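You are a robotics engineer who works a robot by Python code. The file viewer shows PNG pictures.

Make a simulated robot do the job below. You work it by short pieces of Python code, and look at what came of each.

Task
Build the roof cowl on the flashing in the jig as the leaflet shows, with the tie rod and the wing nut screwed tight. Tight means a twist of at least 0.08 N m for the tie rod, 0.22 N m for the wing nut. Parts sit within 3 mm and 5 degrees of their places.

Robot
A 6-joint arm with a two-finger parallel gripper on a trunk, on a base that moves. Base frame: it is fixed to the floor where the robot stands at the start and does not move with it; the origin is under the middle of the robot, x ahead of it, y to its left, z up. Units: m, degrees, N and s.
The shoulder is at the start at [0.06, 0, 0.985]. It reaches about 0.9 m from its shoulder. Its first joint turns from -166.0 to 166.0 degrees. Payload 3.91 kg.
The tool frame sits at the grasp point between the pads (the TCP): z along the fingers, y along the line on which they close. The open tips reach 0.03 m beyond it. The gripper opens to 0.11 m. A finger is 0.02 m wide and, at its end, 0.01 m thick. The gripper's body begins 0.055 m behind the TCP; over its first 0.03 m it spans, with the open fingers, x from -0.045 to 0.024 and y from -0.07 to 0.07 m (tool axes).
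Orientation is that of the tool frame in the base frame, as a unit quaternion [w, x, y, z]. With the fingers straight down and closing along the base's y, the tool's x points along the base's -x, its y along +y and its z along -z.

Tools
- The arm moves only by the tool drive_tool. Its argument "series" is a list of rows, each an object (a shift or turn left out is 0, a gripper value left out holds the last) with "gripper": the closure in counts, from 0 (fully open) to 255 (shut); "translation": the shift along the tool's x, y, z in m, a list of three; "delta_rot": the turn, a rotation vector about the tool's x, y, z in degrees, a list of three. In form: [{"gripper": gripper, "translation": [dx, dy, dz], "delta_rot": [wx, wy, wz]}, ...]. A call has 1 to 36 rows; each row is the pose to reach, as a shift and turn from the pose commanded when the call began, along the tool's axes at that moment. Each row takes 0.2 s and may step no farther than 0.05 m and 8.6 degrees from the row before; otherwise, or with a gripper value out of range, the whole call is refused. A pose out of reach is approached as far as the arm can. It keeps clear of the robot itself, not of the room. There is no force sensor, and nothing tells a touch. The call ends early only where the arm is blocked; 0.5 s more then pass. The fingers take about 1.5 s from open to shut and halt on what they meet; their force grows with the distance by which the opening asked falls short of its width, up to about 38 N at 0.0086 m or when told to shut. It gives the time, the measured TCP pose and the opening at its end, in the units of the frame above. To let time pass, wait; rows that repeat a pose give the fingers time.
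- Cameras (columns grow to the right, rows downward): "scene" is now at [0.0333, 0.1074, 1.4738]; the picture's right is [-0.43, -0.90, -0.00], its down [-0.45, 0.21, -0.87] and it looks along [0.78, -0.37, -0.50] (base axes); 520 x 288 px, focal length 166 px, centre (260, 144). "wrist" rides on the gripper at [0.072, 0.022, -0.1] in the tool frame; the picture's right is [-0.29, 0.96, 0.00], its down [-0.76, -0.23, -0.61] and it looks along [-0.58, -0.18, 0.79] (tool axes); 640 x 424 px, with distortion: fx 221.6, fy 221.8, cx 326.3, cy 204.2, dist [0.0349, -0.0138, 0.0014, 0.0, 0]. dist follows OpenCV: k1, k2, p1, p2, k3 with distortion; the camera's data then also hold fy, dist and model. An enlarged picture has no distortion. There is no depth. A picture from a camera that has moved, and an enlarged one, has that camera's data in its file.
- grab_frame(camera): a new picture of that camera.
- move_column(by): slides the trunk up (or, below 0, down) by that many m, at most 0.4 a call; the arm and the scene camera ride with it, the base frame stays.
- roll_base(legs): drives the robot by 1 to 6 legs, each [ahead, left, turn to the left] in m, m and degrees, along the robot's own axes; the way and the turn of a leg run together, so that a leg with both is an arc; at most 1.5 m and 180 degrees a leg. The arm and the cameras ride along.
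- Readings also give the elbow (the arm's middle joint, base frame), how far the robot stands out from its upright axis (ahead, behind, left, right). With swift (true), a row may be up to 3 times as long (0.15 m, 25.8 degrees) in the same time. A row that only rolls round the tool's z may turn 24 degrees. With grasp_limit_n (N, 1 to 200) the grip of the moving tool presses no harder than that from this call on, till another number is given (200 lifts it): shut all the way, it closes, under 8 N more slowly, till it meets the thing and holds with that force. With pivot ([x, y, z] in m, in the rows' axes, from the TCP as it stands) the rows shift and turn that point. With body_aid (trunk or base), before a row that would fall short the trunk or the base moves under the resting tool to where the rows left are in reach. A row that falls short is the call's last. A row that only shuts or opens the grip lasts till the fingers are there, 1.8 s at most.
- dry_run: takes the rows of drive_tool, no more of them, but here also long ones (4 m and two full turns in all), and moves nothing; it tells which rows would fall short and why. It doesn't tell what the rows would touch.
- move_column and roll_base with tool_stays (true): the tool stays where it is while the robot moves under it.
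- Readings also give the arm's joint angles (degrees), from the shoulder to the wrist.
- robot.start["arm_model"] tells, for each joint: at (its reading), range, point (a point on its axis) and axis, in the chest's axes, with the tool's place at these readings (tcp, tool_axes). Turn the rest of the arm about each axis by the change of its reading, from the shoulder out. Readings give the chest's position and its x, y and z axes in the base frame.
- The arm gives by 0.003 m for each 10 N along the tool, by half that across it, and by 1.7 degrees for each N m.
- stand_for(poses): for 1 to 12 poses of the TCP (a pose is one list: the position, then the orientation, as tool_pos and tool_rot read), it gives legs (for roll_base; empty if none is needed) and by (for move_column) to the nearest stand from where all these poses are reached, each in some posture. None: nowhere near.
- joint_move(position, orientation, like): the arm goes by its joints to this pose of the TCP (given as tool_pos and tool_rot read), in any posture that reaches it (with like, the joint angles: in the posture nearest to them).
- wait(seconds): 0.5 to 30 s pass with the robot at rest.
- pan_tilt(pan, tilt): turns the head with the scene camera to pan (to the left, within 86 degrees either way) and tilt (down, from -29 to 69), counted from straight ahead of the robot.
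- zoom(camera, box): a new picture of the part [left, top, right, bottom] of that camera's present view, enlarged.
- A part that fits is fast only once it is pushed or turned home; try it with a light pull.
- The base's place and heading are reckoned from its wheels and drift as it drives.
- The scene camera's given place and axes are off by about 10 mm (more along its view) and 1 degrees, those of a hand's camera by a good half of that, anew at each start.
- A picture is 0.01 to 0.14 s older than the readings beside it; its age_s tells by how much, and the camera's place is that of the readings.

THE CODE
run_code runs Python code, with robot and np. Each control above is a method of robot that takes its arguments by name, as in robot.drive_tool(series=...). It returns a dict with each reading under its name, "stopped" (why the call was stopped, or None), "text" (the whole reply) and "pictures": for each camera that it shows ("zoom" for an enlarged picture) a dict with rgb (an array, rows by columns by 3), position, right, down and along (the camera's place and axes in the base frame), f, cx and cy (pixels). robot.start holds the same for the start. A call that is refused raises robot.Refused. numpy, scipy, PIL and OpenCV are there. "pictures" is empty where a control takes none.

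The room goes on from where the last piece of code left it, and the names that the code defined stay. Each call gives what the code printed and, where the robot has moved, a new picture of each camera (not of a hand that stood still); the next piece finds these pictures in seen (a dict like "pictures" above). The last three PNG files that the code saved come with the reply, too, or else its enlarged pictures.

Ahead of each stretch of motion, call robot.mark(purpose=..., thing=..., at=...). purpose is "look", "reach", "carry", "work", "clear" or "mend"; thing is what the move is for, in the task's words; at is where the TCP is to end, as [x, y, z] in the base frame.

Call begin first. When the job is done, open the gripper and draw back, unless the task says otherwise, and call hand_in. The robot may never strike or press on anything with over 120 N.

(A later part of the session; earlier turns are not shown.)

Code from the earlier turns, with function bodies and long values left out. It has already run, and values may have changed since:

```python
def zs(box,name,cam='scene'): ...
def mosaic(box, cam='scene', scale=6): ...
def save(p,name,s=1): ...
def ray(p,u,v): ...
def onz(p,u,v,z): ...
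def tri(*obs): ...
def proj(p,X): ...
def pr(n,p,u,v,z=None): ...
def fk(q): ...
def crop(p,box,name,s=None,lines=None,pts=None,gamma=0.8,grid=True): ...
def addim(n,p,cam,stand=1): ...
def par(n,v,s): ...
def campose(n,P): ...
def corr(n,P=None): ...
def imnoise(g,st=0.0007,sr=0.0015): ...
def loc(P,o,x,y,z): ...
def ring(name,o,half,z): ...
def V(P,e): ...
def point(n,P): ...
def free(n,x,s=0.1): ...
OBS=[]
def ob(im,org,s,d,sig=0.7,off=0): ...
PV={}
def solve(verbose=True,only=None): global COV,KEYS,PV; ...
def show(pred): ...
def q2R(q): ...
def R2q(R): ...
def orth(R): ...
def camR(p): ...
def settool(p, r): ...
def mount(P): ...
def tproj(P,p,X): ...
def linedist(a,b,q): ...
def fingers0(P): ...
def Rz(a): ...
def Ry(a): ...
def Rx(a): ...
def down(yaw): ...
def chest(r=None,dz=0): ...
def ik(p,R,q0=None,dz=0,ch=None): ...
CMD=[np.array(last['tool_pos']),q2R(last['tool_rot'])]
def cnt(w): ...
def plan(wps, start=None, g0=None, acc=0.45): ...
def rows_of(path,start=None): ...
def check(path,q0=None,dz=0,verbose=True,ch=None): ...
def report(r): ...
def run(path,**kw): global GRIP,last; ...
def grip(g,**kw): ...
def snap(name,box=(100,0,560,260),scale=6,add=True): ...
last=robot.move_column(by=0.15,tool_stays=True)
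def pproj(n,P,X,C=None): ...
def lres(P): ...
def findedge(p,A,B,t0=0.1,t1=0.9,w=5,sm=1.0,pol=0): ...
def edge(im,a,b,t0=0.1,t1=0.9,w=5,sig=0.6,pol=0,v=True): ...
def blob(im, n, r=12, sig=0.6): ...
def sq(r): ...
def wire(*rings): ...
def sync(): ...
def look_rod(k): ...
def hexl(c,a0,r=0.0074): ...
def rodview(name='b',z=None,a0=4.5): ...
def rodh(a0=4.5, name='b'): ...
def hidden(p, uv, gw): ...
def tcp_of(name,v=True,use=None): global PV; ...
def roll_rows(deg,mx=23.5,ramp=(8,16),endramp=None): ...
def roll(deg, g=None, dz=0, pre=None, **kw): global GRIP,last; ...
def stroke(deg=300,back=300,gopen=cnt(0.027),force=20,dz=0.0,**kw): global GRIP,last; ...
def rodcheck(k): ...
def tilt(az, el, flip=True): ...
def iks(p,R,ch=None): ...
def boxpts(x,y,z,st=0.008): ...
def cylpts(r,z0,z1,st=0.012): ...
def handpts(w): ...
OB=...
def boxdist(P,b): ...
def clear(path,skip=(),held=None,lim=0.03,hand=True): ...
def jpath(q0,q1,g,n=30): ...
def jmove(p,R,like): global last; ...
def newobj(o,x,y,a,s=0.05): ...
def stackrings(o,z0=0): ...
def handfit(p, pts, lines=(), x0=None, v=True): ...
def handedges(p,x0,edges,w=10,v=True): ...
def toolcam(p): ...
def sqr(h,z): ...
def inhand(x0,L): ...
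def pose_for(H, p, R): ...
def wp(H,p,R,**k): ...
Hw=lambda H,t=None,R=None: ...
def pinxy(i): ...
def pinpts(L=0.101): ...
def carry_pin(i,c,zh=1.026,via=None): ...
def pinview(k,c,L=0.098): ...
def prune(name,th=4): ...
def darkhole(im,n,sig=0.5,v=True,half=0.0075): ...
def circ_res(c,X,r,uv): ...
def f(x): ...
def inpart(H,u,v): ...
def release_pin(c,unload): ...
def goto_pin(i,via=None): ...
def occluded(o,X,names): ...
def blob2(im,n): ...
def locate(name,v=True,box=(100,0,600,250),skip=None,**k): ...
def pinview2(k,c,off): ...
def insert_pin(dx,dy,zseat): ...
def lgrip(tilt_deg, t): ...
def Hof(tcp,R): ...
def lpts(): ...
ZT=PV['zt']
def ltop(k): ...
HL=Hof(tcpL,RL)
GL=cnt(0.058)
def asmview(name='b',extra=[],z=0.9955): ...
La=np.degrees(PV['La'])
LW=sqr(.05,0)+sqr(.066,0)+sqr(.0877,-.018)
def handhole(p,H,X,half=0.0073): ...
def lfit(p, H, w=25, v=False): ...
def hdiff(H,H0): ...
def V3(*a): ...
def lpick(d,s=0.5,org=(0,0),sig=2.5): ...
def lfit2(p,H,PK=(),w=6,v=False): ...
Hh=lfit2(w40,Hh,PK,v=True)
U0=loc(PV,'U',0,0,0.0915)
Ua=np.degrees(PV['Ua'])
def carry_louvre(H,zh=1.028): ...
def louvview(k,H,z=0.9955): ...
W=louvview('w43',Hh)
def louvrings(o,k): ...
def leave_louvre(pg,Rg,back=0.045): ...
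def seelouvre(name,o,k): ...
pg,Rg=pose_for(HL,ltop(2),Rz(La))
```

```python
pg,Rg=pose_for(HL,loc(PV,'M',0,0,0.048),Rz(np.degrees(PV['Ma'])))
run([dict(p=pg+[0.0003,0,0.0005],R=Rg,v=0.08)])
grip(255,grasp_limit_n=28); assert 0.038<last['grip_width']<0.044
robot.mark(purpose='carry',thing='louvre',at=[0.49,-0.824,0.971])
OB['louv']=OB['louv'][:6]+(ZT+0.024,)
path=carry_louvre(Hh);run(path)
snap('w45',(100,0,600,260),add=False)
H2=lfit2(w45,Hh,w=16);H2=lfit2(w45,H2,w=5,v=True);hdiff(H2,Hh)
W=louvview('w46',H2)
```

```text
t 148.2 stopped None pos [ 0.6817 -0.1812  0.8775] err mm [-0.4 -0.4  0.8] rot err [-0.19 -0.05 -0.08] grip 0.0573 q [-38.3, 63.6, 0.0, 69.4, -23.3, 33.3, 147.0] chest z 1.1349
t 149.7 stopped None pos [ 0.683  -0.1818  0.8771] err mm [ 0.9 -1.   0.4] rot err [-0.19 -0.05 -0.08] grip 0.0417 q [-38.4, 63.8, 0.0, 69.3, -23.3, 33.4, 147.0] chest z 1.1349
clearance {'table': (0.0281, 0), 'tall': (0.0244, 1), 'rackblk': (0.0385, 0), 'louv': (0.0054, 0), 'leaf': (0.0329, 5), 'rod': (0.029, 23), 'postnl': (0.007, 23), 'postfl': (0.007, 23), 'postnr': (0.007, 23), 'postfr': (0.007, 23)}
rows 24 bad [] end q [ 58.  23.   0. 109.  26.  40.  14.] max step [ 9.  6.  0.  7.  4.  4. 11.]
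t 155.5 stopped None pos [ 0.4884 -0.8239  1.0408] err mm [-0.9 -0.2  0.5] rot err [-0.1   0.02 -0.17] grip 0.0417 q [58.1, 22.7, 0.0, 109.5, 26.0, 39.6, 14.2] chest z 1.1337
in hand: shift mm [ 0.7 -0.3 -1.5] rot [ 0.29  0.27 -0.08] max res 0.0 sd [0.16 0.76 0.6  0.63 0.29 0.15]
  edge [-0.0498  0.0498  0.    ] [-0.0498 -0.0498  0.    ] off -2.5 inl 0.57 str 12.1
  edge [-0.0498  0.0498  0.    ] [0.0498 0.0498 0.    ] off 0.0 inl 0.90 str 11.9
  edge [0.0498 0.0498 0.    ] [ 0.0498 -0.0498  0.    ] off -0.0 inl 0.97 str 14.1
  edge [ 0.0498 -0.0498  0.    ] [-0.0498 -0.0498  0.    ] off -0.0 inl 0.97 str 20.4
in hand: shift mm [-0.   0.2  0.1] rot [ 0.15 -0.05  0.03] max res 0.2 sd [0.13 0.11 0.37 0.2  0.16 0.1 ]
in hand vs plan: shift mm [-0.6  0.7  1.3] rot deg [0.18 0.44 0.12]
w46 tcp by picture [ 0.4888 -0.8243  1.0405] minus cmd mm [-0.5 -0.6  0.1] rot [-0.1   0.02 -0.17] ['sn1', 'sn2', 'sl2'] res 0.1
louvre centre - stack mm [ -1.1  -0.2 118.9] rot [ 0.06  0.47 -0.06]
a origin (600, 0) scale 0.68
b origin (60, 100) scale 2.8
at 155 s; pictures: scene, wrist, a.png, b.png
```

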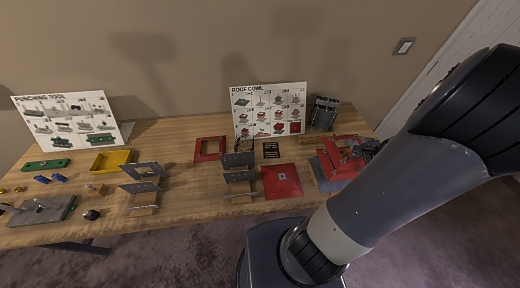

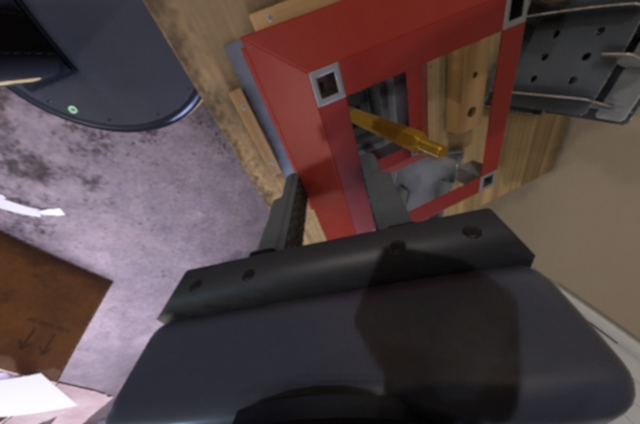

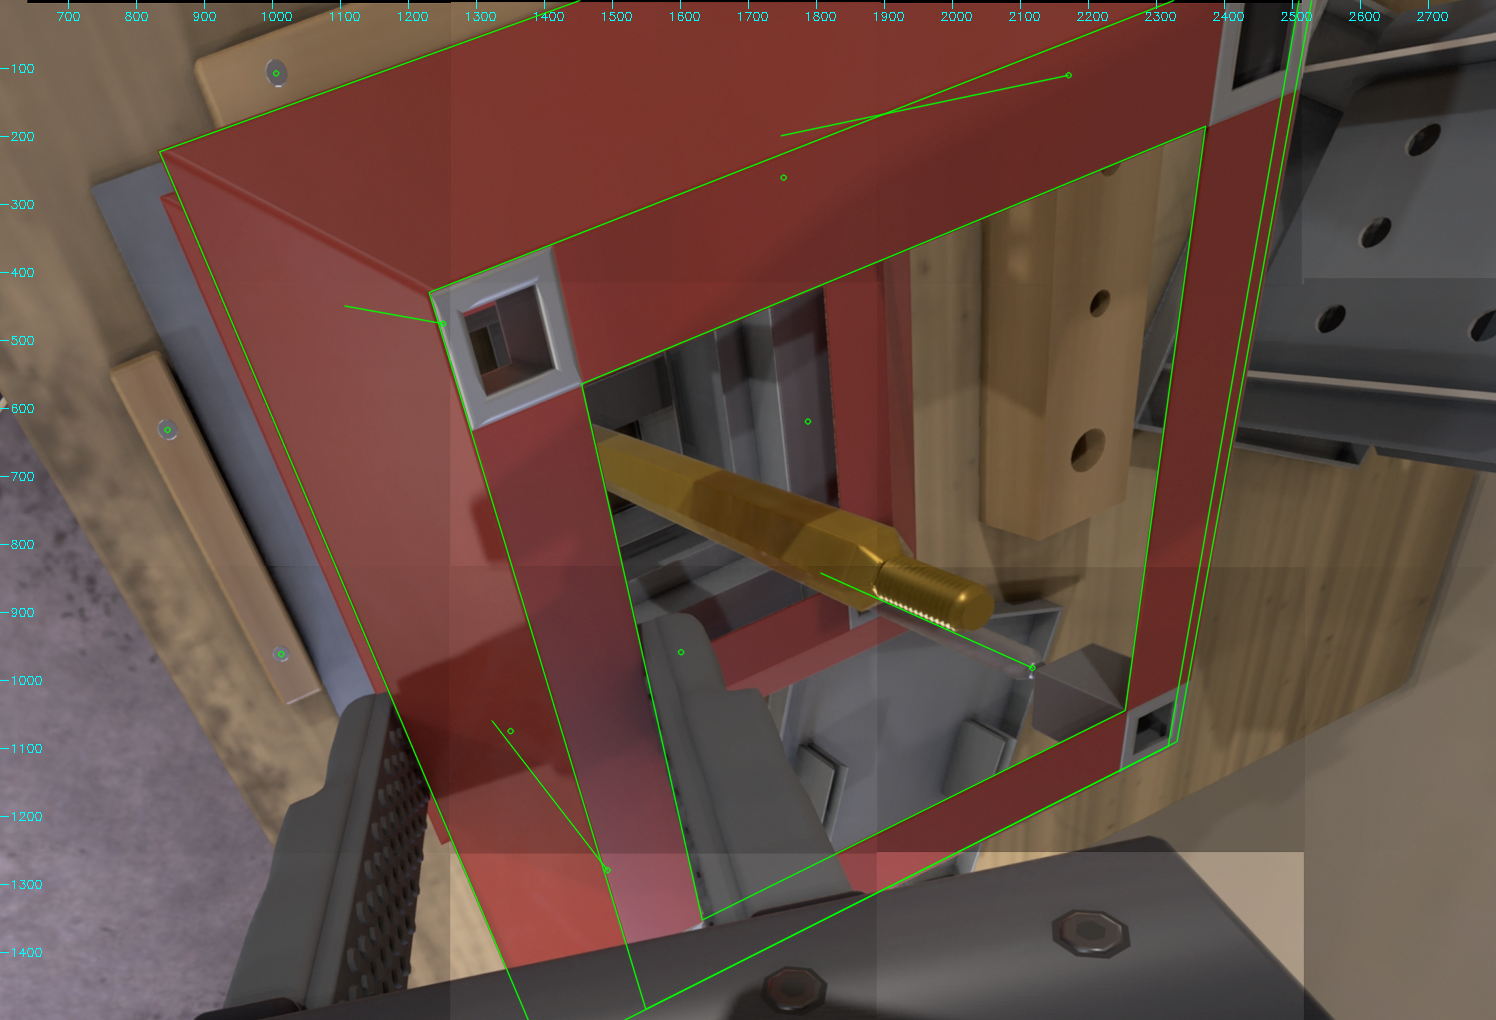

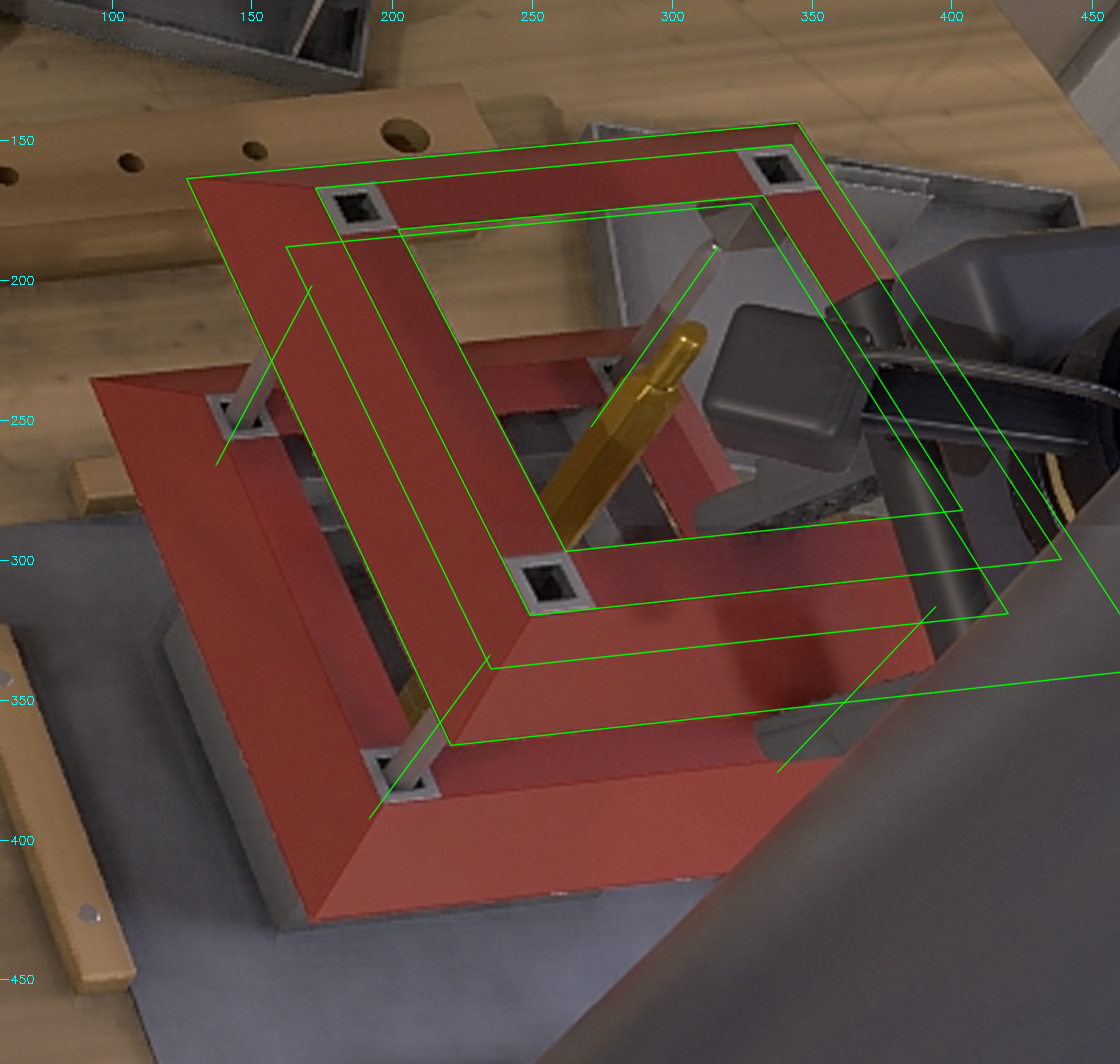

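```python
c=CMD[0]+[0.0004,0.0002,0]
run([dict(p=c+[0,0,-0.028],v=0.06,b=0.002),dict(p=c+[0,0,-0.041],v=0.03,b=0.002),dict(p=c+[0,0,-0.065],v=0.06,b=0.002),dict(p=c+[0,0,-0.0708],v=0.025)])
W=louvview('w47',H2)
```

```text
t 157.5 stopped None pos [ 0.4897 -0.8232  0.9682] err mm [ 0.   0.3 -1.3] rot err [-0.12 -0.14 -0.01] grip 0.0417 q [57.8, 33.1, 0.0, 112.0, 36.1, 28.4, 2.4] chest z 1.1337
w47 tcp by picture [ 0.4906 -0.8241  0.9683] minus cmd mm [ 0.9 -0.5 -1.2] rot [-0.12 -0.1  -0.08] ['sn1'] res 0.1
louvre centre - stack mm [ 0.7  0.1 46.9] rot [0.04 0.35 0.04]
a origin (600, 0) scale 0.68
b origin (60, 100) scale 2.8
at 158 s; pictures: scene, wrist, a.png, b.png
```

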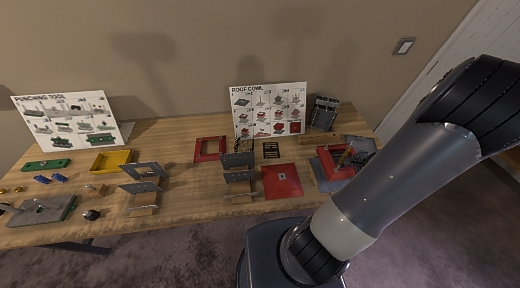

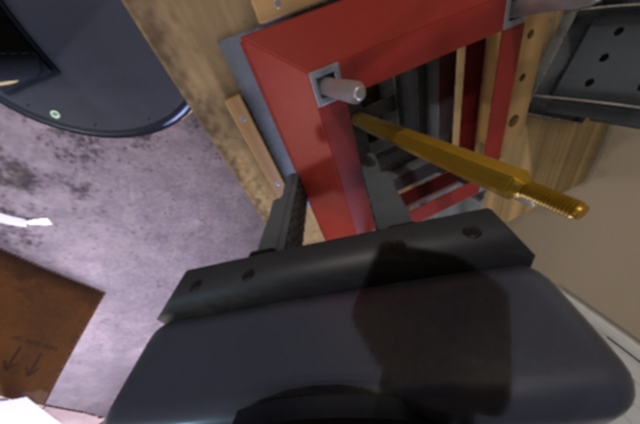

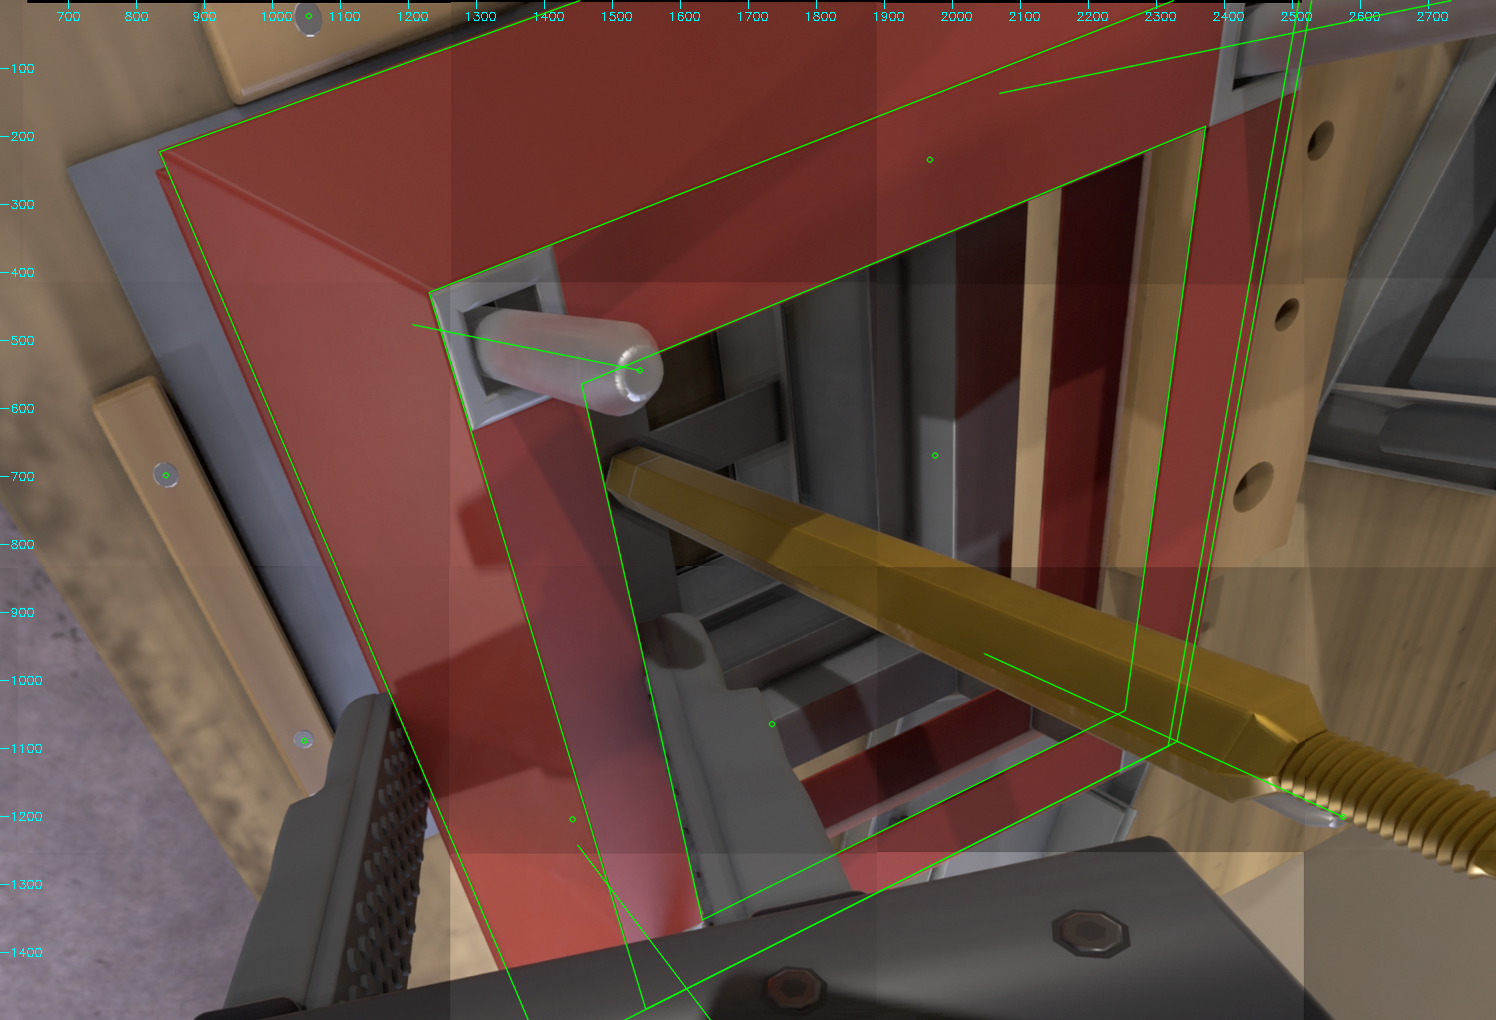

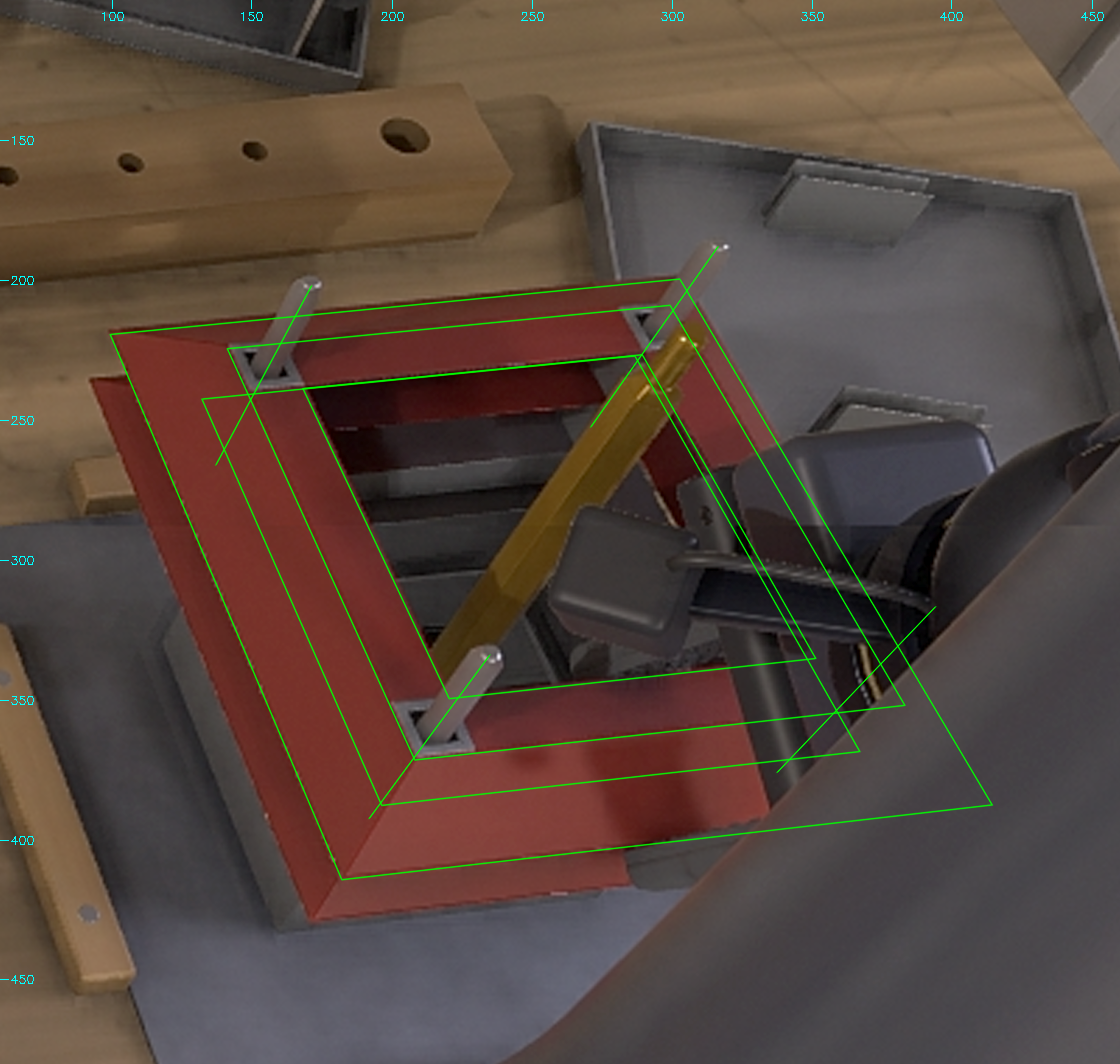

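```python
tcpL,RL,wL=lgrip(2,0.0042);HL3=Hof(tcpL,RL);print(tcpL,wL)
pg,Rg=pose_for(HL3,ltop(1),Rz(La));GL3=cnt(0.054)
OB['louvs']=(U0[0],U0[1],Ua,0.066,0.066,U0[2],U0[2]+0.048)
clear([(pg,Rg,GL)],lim=0.05)
leave_louvre(pg,Rg,0.04)
seelouvre('w48','N',1);m15=asmview();tcp_of('w48')
```

```text
[-0.0695 -0.      0.008 ] 0.03830522511926492
clearance {'table': (0.0012, 0), 'tall': (0.0343, 0), 'louv': (-0.0113, 0)}
t 158.3 stopped None pos [ 0.4898 -0.8235  0.968 ] err mm [ 0.1  0.  -1.5] rot err [-0.19 -0.07 -0.1 ] grip 0.0576 q [57.8, 33.2, 0.0, 111.9, 36.0, 28.4, 2.5] chest z 1.1337
clearance {'tall': (0.0295, 18), 'louv': (0.0189, 23), 'rod': (0.024, 0), 'louvs': (0.0009, 0)}
rows 24 bad [] end q [-34.  68.   0.  55.  -1.  56. 126.] max step [10.  7.  0.  7.  5.  7. 13.]
t 164.2 stopped None pos [ 0.6901 -0.1788  0.8911] err mm [3.6 1.1 0.2] rot err [-0.07  0.05 -0.11] grip 0.0576 q [-34.1, 67.8, 0.0, 54.1, -1.3, 56.5, 125.4] chest z 1.1329
  hole w48 Nhole.fr [ 3.6 -5.2] side mm 9.41
  hole w48 Nhole.nl [ 1.1 -5.9] side mm 9.73
  hole w48 Nhole.nr [ 1.7 -4. ] side mm 9.56
Nx=0.7575±0.0010, Ny=-0.1745±0.0010, Na=0.0701±0.0021
a origin (0, 0) scale 0.5
b origin (90, 40) scale 3.2
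w48 tcp by picture [ 0.6901 -0.1789  0.8912] minus cmd mm [3.5 1.  0.4] rot [-0.02  0.1  -0.03] None res 0.2
at 164 s; pictures: scene, wrist, a.png, b.png
```

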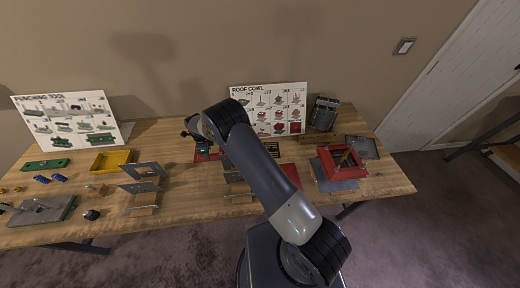

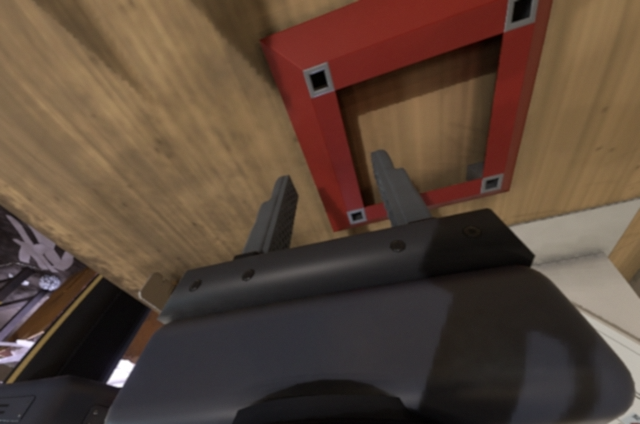

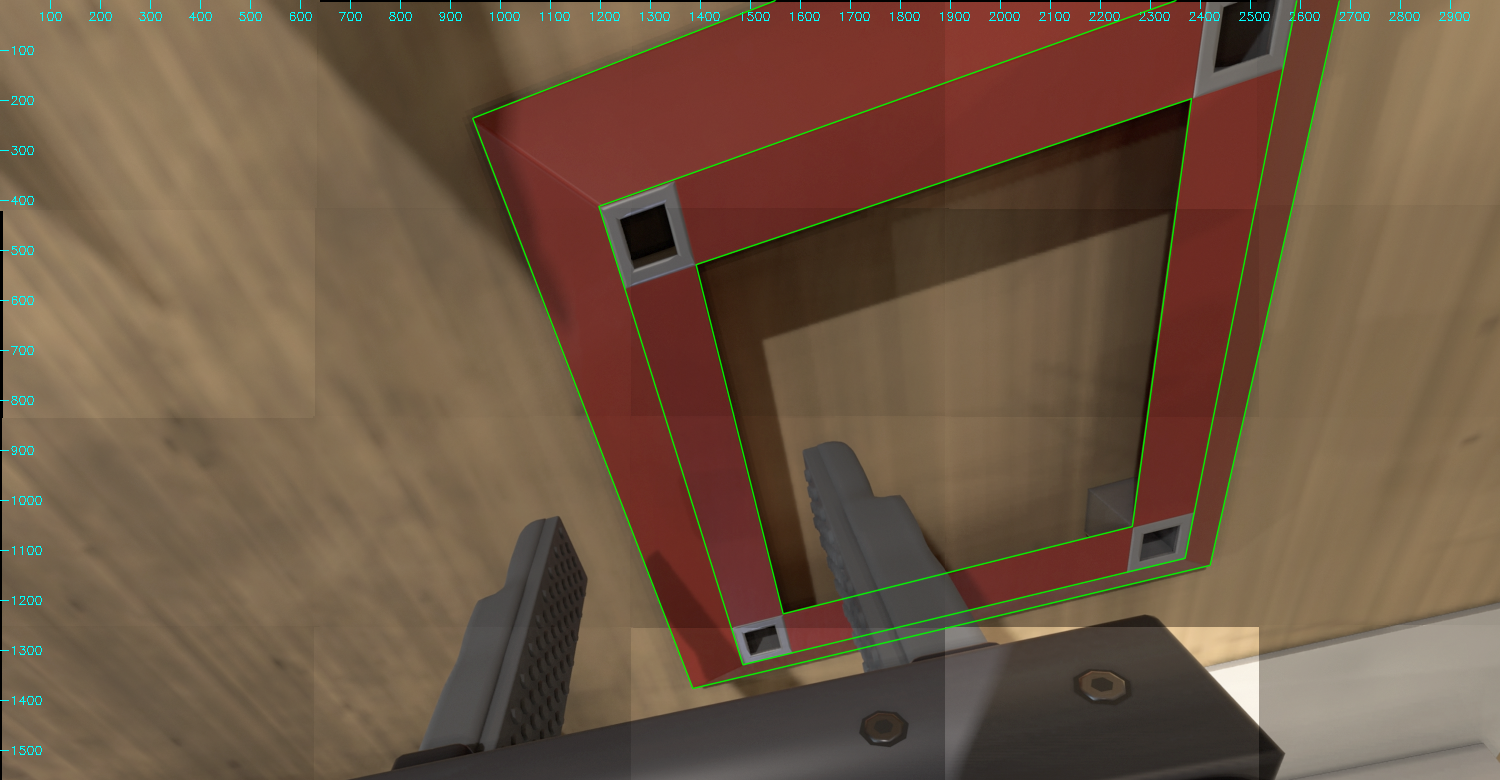

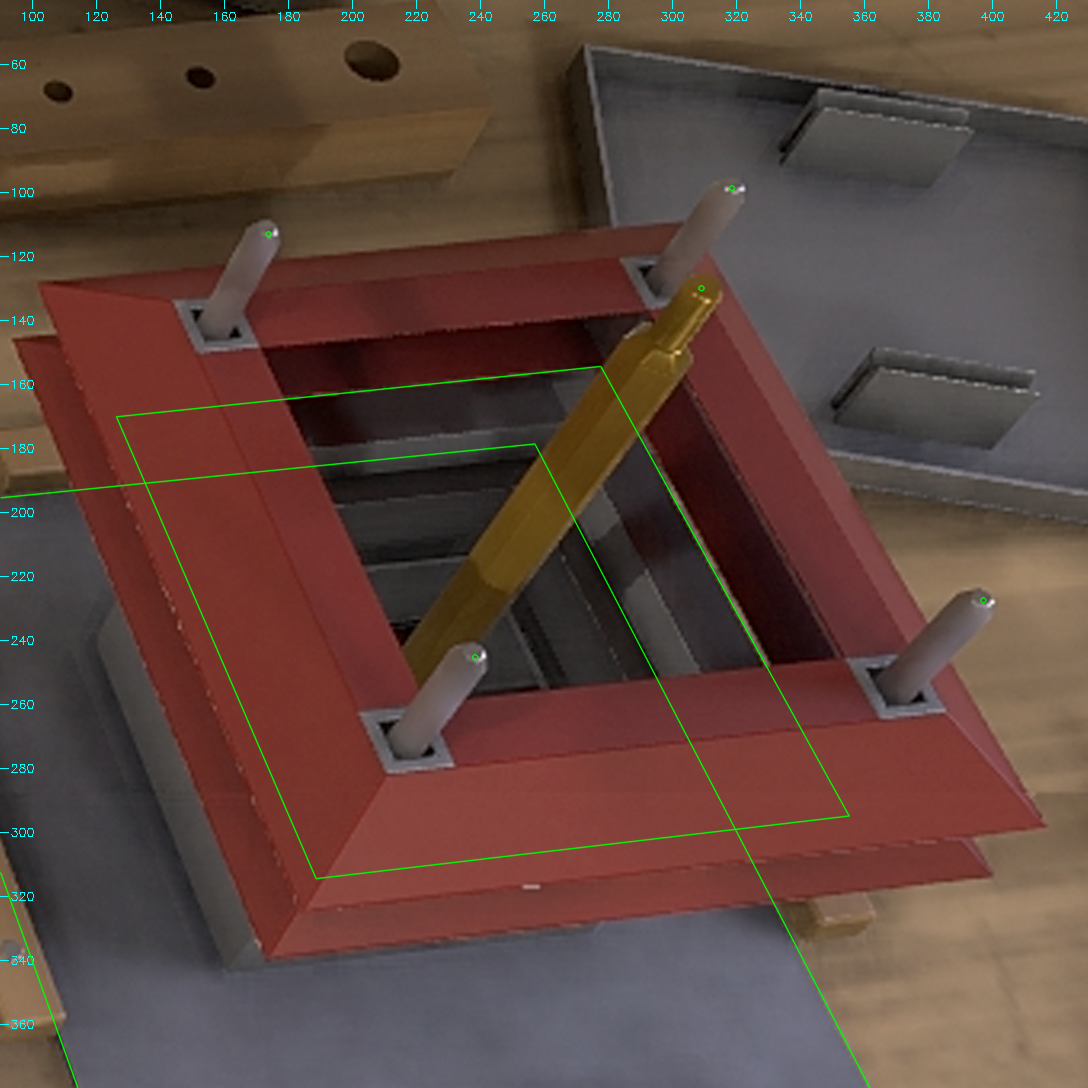

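```python
off=tcp_of('w48',False)[0]-CMD[0]
pg,Rg=pose_for(HL3,loc(PV,'N',0,0,0.024),Rz(np.degrees(PV['Na'])))
run([dict(p=pg-off*0.8+[0,0,0.006],R=Rg,g=GL3,v=0.07,b=0.002),dict(p=pg-off*0.8,v=0.03)])
snap('w49',(100,0,600,260),add=False)
H3=lfit2(w49,HL3,w=16);H3=lfit2(w49,H3,w=5,v=True);hdiff(H3,HL3)
crop(toolcam(w49),[0,0,3000,1560],'a',0.5,lines=inhand(H3,LW))
```

```text
t 165.4 stopped None pos [ 0.6861 -0.1804  0.8513] err mm [ 0.7 -0.3  0.7] rot err [-0.08  0.38 -0.2 ] grip 0.0541 q [-34.2, 71.8, 0.0, 53.7, -1.3, 53.1, 125.7] chest z 1.133
in hand: shift mm [0.1 1.7 1.5] rot [-1.37  0.06 -0.37] max res 0.1 sd [0.24 0.18 1.27 1.22 0.37 0.26]
  edge [-0.0498  0.0498  0.    ] [-0.0498 -0.0498  0.    ] off -1.9 inl 1.00 str 15.4
  edge [-0.0498  0.0498  0.    ] [0.0498 0.0498 0.    ] off -0.0 inl 1.00 str 13.4
  edge [0.0498 0.0498 0.    ] [ 0.0498 -0.0498  0.    ] off -2.2 inl 1.00 str 10.4
  edge [ 0.0498 -0.0498  0.    ] [-0.0498 -0.0498  0.    ] off 1.7 inl 0.28 str 0.7
in hand: shift mm [ 0.3 -0.  -1.4] rot [1.31 0.08 0.31] max res 0.1 sd [0.27 0.22 1.38 1.25 0.37 0.27]
in hand vs plan: shift mm [ 1.7  0.4 -0. ] rot deg [ 0.13 -0.06  0.06]
a origin (0, 0) scale 0.5
at 165 s; pictures: scene, wrist, a.png
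```

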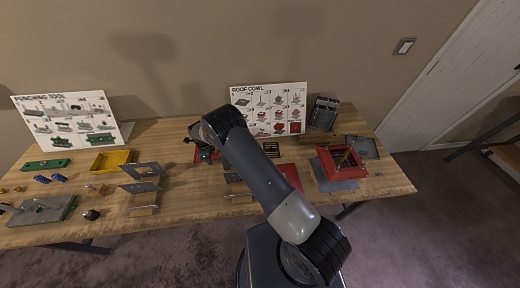

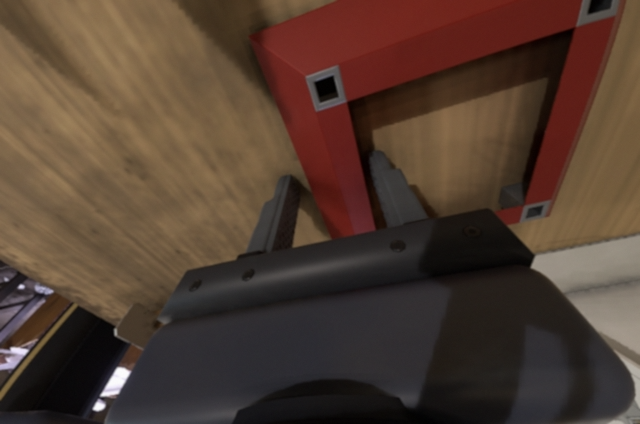

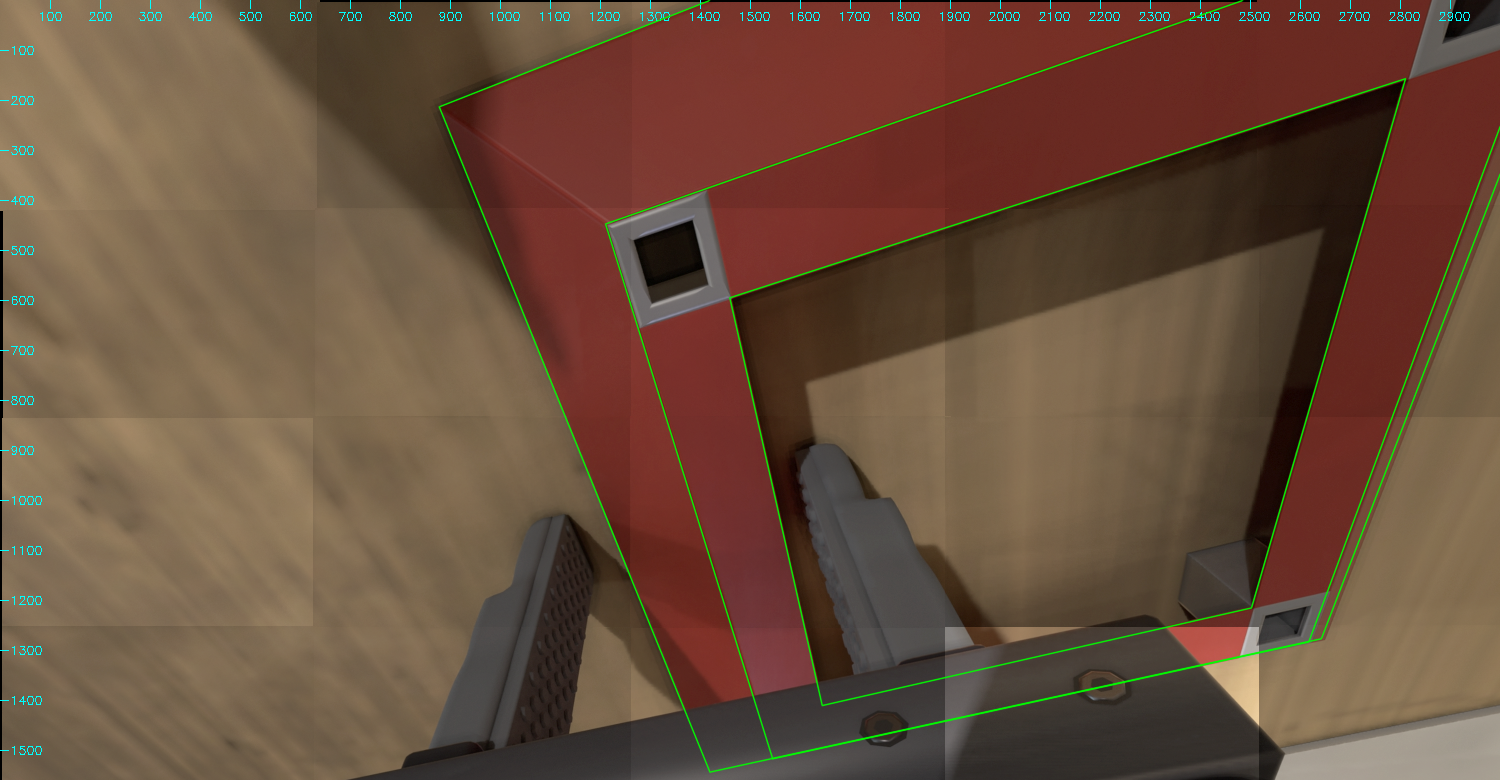

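```python
grip(255,grasp_limit_n=16); assert 0.034<last['grip_width']<0.042
robot.mark(purpose='carry',thing='louvre',at=[0.497,-0.823,0.991])
run([dict(p=CMD[0]+[0,0,0.04],v=0.1)])
snap('w50',(100,0,640,260),add=False)
H3=lfit2(w50,HL3,w=22);H3=lfit2(w50,H3,w=5,v=True);hdiff(H3,HL3)
crop(toolcam(w50),[0,0,3240,1560],'a',0.47,lines=inhand(H3,LW))
```

```text
t 166.9 stopped None pos [ 0.6862 -0.1805  0.851 ] err mm [ 0.8 -0.4  0.4] rot err [-0.    0.46 -0.2 ] grip 0.0377 q [-34.1, 71.8, 0.0, 53.6, -1.1, 53.2, 125.4] chest z 1.1329
t 168.2 stopped None pos [ 0.6847 -0.1816  0.89  ] err mm [-0.7 -1.5 -0.6] rot err [ 0.01  0.14 -0.13] grip 0.0377 q [-34.3, 67.2, 0.0, 55.3, -1.4, 55.9, 125.7] chest z 1.1329
in hand: shift mm [ 0.6  0.1 -0.7] rot [-0.09 -0.02 -0.04] max res 0.0 sd [0.25 0.18 1.32 1.24 0.36 0.26]
  edge [-0.0498  0.0498  0.    ] [-0.0498 -0.0498  0.    ] off 0.0 inl 0.70 str 12.1
  edge [-0.0498  0.0498  0.    ] [0.0498 0.0498 0.    ] off 0.0 inl 0.57 str 7.6
  edge [0.0498 0.0498 0.    ] [ 0.0498 -0.0498  0.    ] off -0.0 inl 0.93 str 8.1
  edge [ 0.0498 -0.0498  0.    ] [-0.0498 -0.0498  0.    ] off 0.5 inl 0.28 str 0.7
in hand: shift mm [ 0.  -0.  -0.1] rot [ 0.11 -0.03  0.02] max res 0.0 sd [0.26 0.18 1.33 1.23 0.36 0.26]
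in hand vs plan: shift mm [0.  0.6 0.8] rot deg [-0.04  0.02  0.02]
a origin (0, 0) scale 0.47
at 168 s; pictures: scene, wrist, a.png
```

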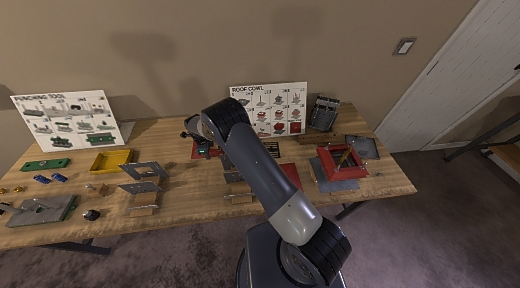

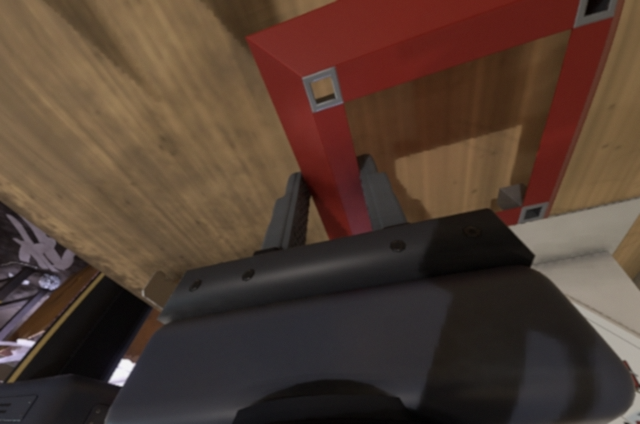

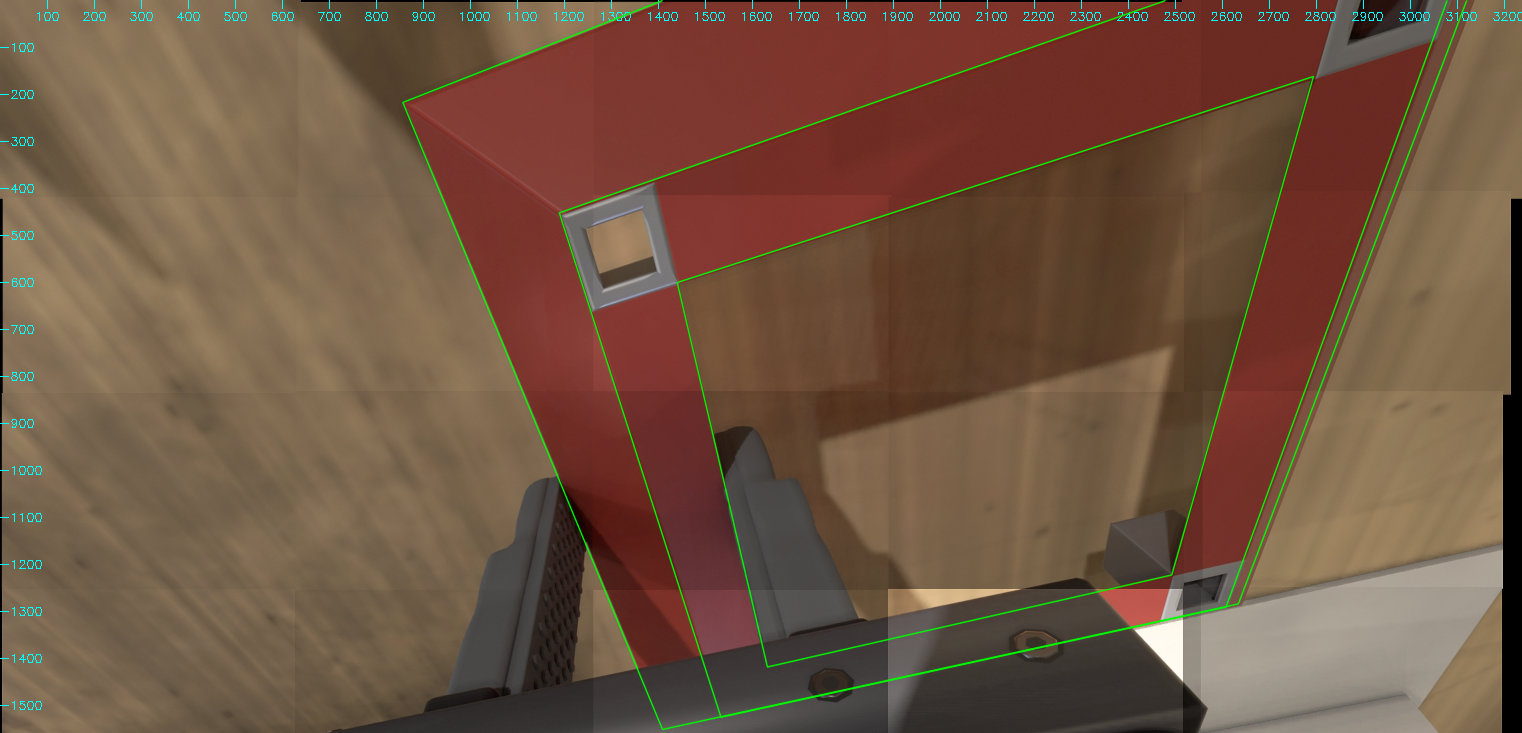

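```python
OB.pop('louv')
path=carry_louvre(H3);run(path)
snap('w51',(100,0,640,260),add=False)
H4=lfit2(w51,H3,w=12);H4=lfit2(w51,H4,w=5,v=True);hdiff(H4,H3)
W=louvview('w52',H3)
```

```text
clearance {'tall': (0.032, 1), 'leaf': (0.0386, 4), 'rod': (0.022, 23), 'postnl': (0.007, 23), 'postfl': (0.007, 23), 'postnr': (0.007, 23), 'postfr': (0.007, 23)}
rows 24 bad [] end q [ 50.  27.   0. 101.   2.  51.  40.] max step [7. 5. 0. 7. 0. 4. 7.]
t 174.0 stopped None pos [ 0.4961 -0.825   1.0346] err mm [-0.7 -1.2 -0.5] rot err [-0.02 -0.01  0.06] grip 0.0377 q [49.6, 27.1, 0.0, 101.3, 2.0, 50.2, 40.3] chest z 1.1342
in hand: shift mm [-0.1 -0.2 -0.3] rot [ 0.08 -0.03  0.06] max res 0.0 sd [0.26 0.18 1.32 1.23 0.35 0.26]
  edge [-0.0498  0.0498  0.    ] [-0.0498 -0.0498  0.    ] off 0.0 inl 0.95 str 18.9
  edge [-0.0498  0.0498  0.    ] [0.0498 0.0498 0.    ] off 0.1 inl 0.88 str 14.5
  edge [0.0498 0.0498 0.    ] [ 0.0498 -0.0498  0.    ] off 0.1 inl 0.93 str 13.0
  edge [ 0.0498 -0.0498  0.    ] [-0.0498 -0.0498  0.    ] off 0.2 inl 0.20 str 0.6
in hand: shift mm [-0. -0.  0.] rot [-0.01  0.02  0.  ] max res 0.0 sd [0.26 0.18 1.32 1.23 0.35 0.26]
in hand vs plan: shift mm [-0.2 -0.1  0.3] rot deg [-0.01  0.07 -0.06]
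w52 tcp by picture [ 0.4961 -0.825   1.0346] minus cmd mm [-0.7 -1.2 -0.5] rot [-0.06 -0.01  0.06] [] res None
louvre centre - stack mm [ -0.7  -1.1 117. ] rot [-0.06 -0.01  0.06]
a origin (600, 0) scale 0.68
b origin (60, 100) scale 2.8
at 174 s; pictures: scene, wrist, a.png, b.png
```

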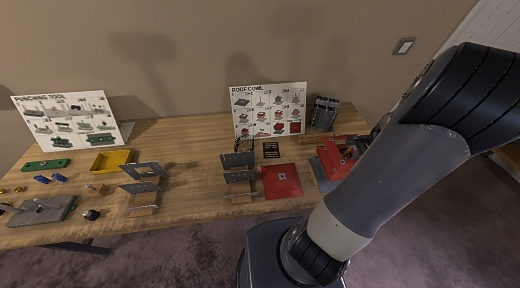

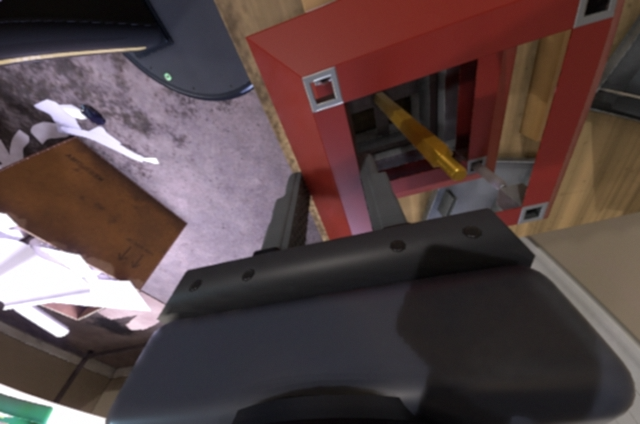

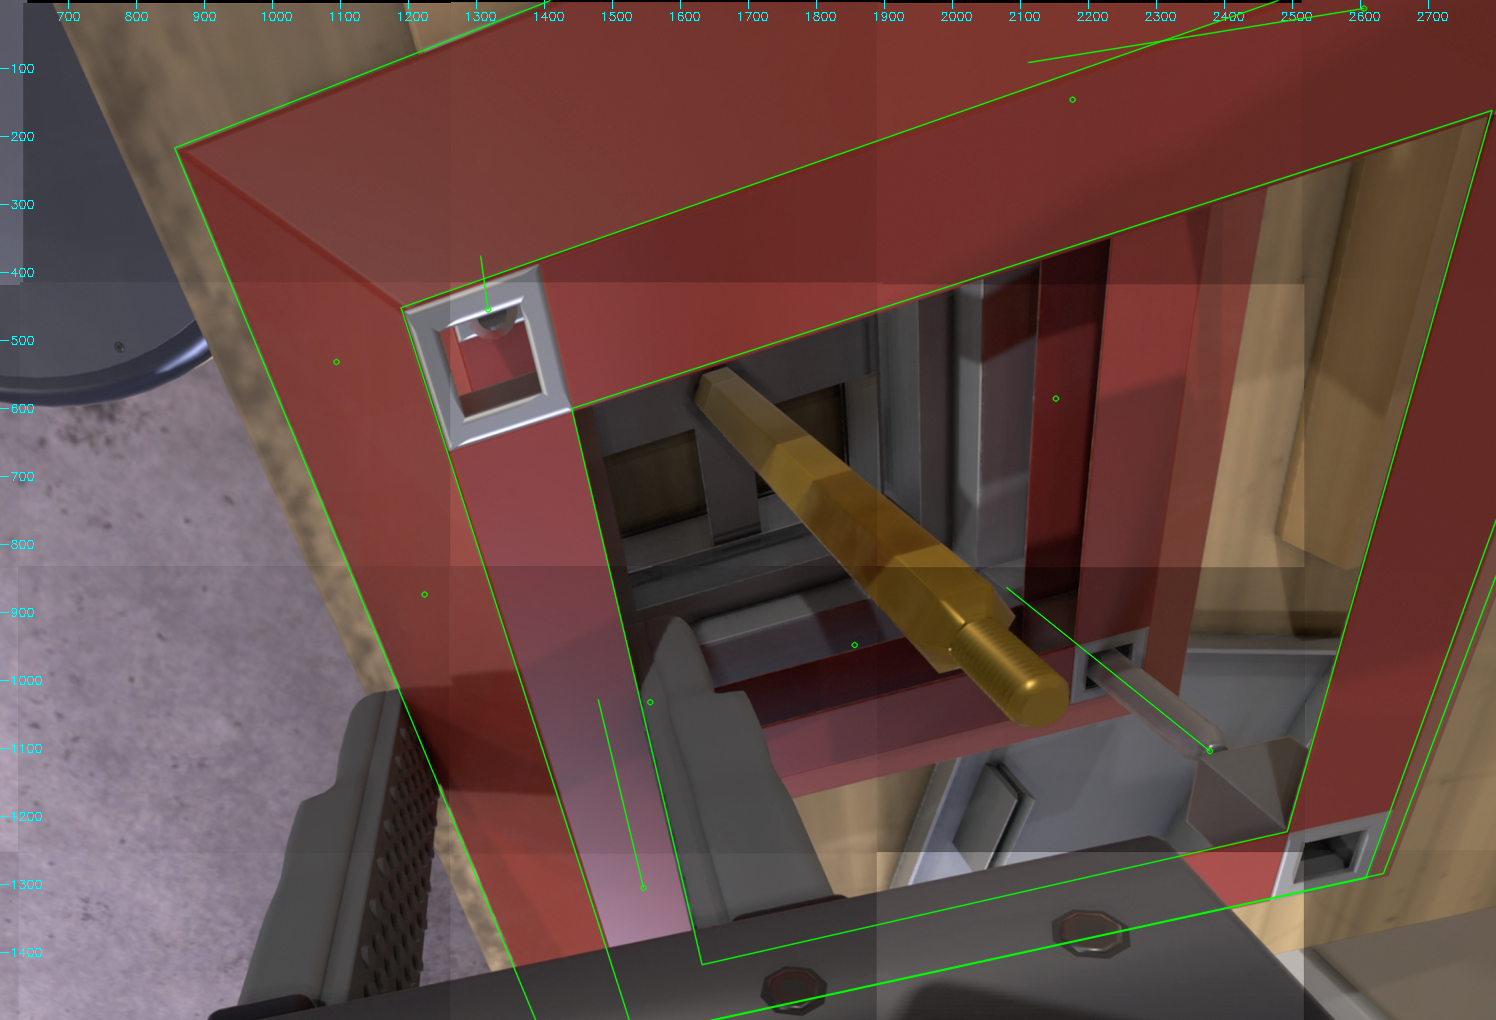

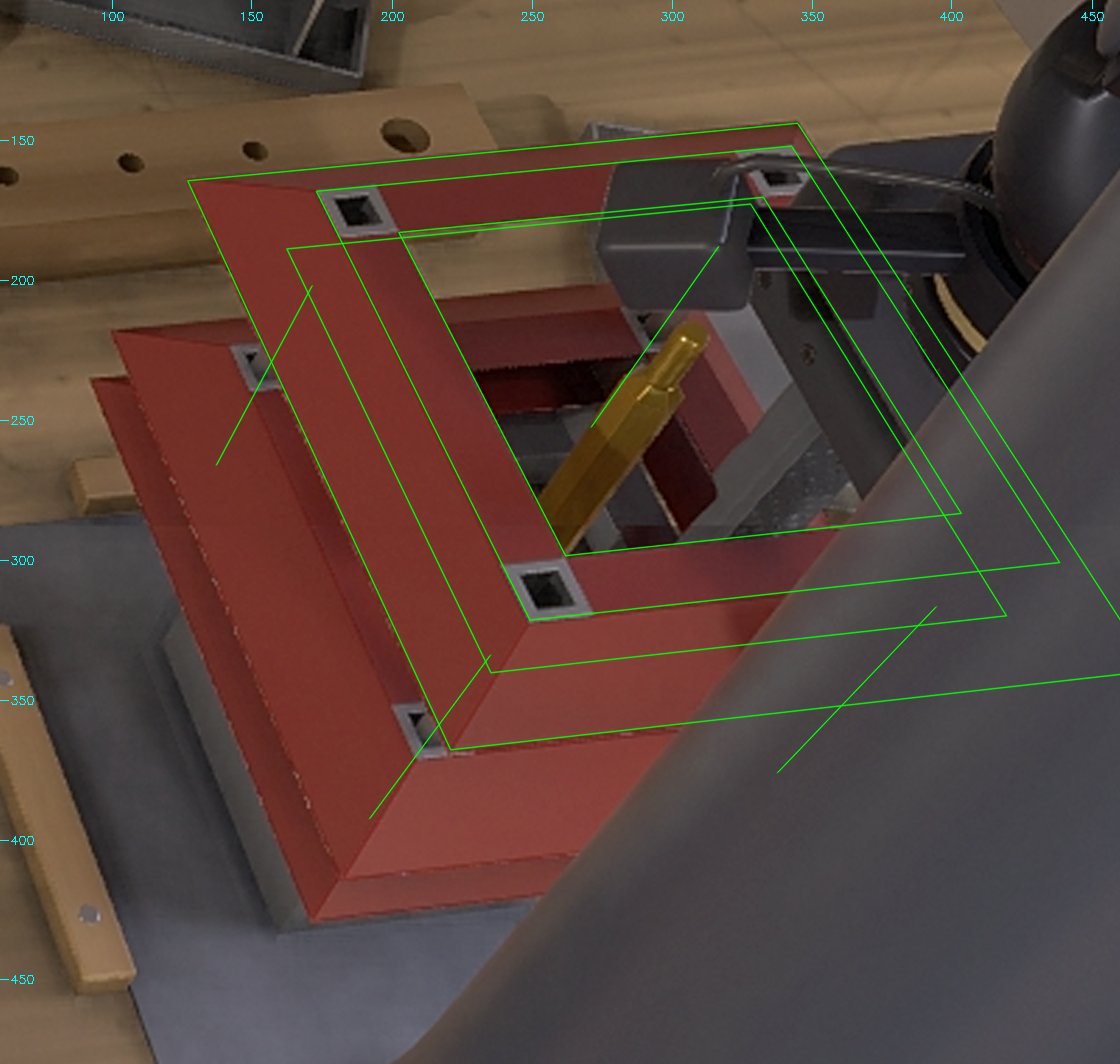

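```python
c=CMD[0]+[0.0008,0.0009,0]
run([dict(p=c+[0,0,-0.006],v=0.05,b=0.002),dict(p=c+[0,0,-0.027],v=0.06,b=0.002),dict(p=c+[0,0,-0.0452],v=0.025)])
W=louvview('w53',H3)
```

```text
t 175.7 stopped None pos [ 0.4982 -0.8233  0.9897] err mm [ 0.6 -0.4 -0.2] rot err [-0.02 -0.01  0.06] grip 0.0377 q [49.3, 32.6, 0.0, 103.0, 2.2, 43.0, 40.3] chest z 1.1342
w53 tcp by picture [ 0.4982 -0.8233  0.9897] minus cmd mm [ 0.6 -0.4 -0.2] rot [-0.04 -0.02  0.05] [] res None
louvre centre - stack mm [ 1.4  0.6 72.2] rot [-0.04 -0.02  0.05]
a origin (600, 0) scale 0.68
b origin (60, 100) scale 2.8
at 176 s; pictures: scene, wrist, a.png, b.png
```

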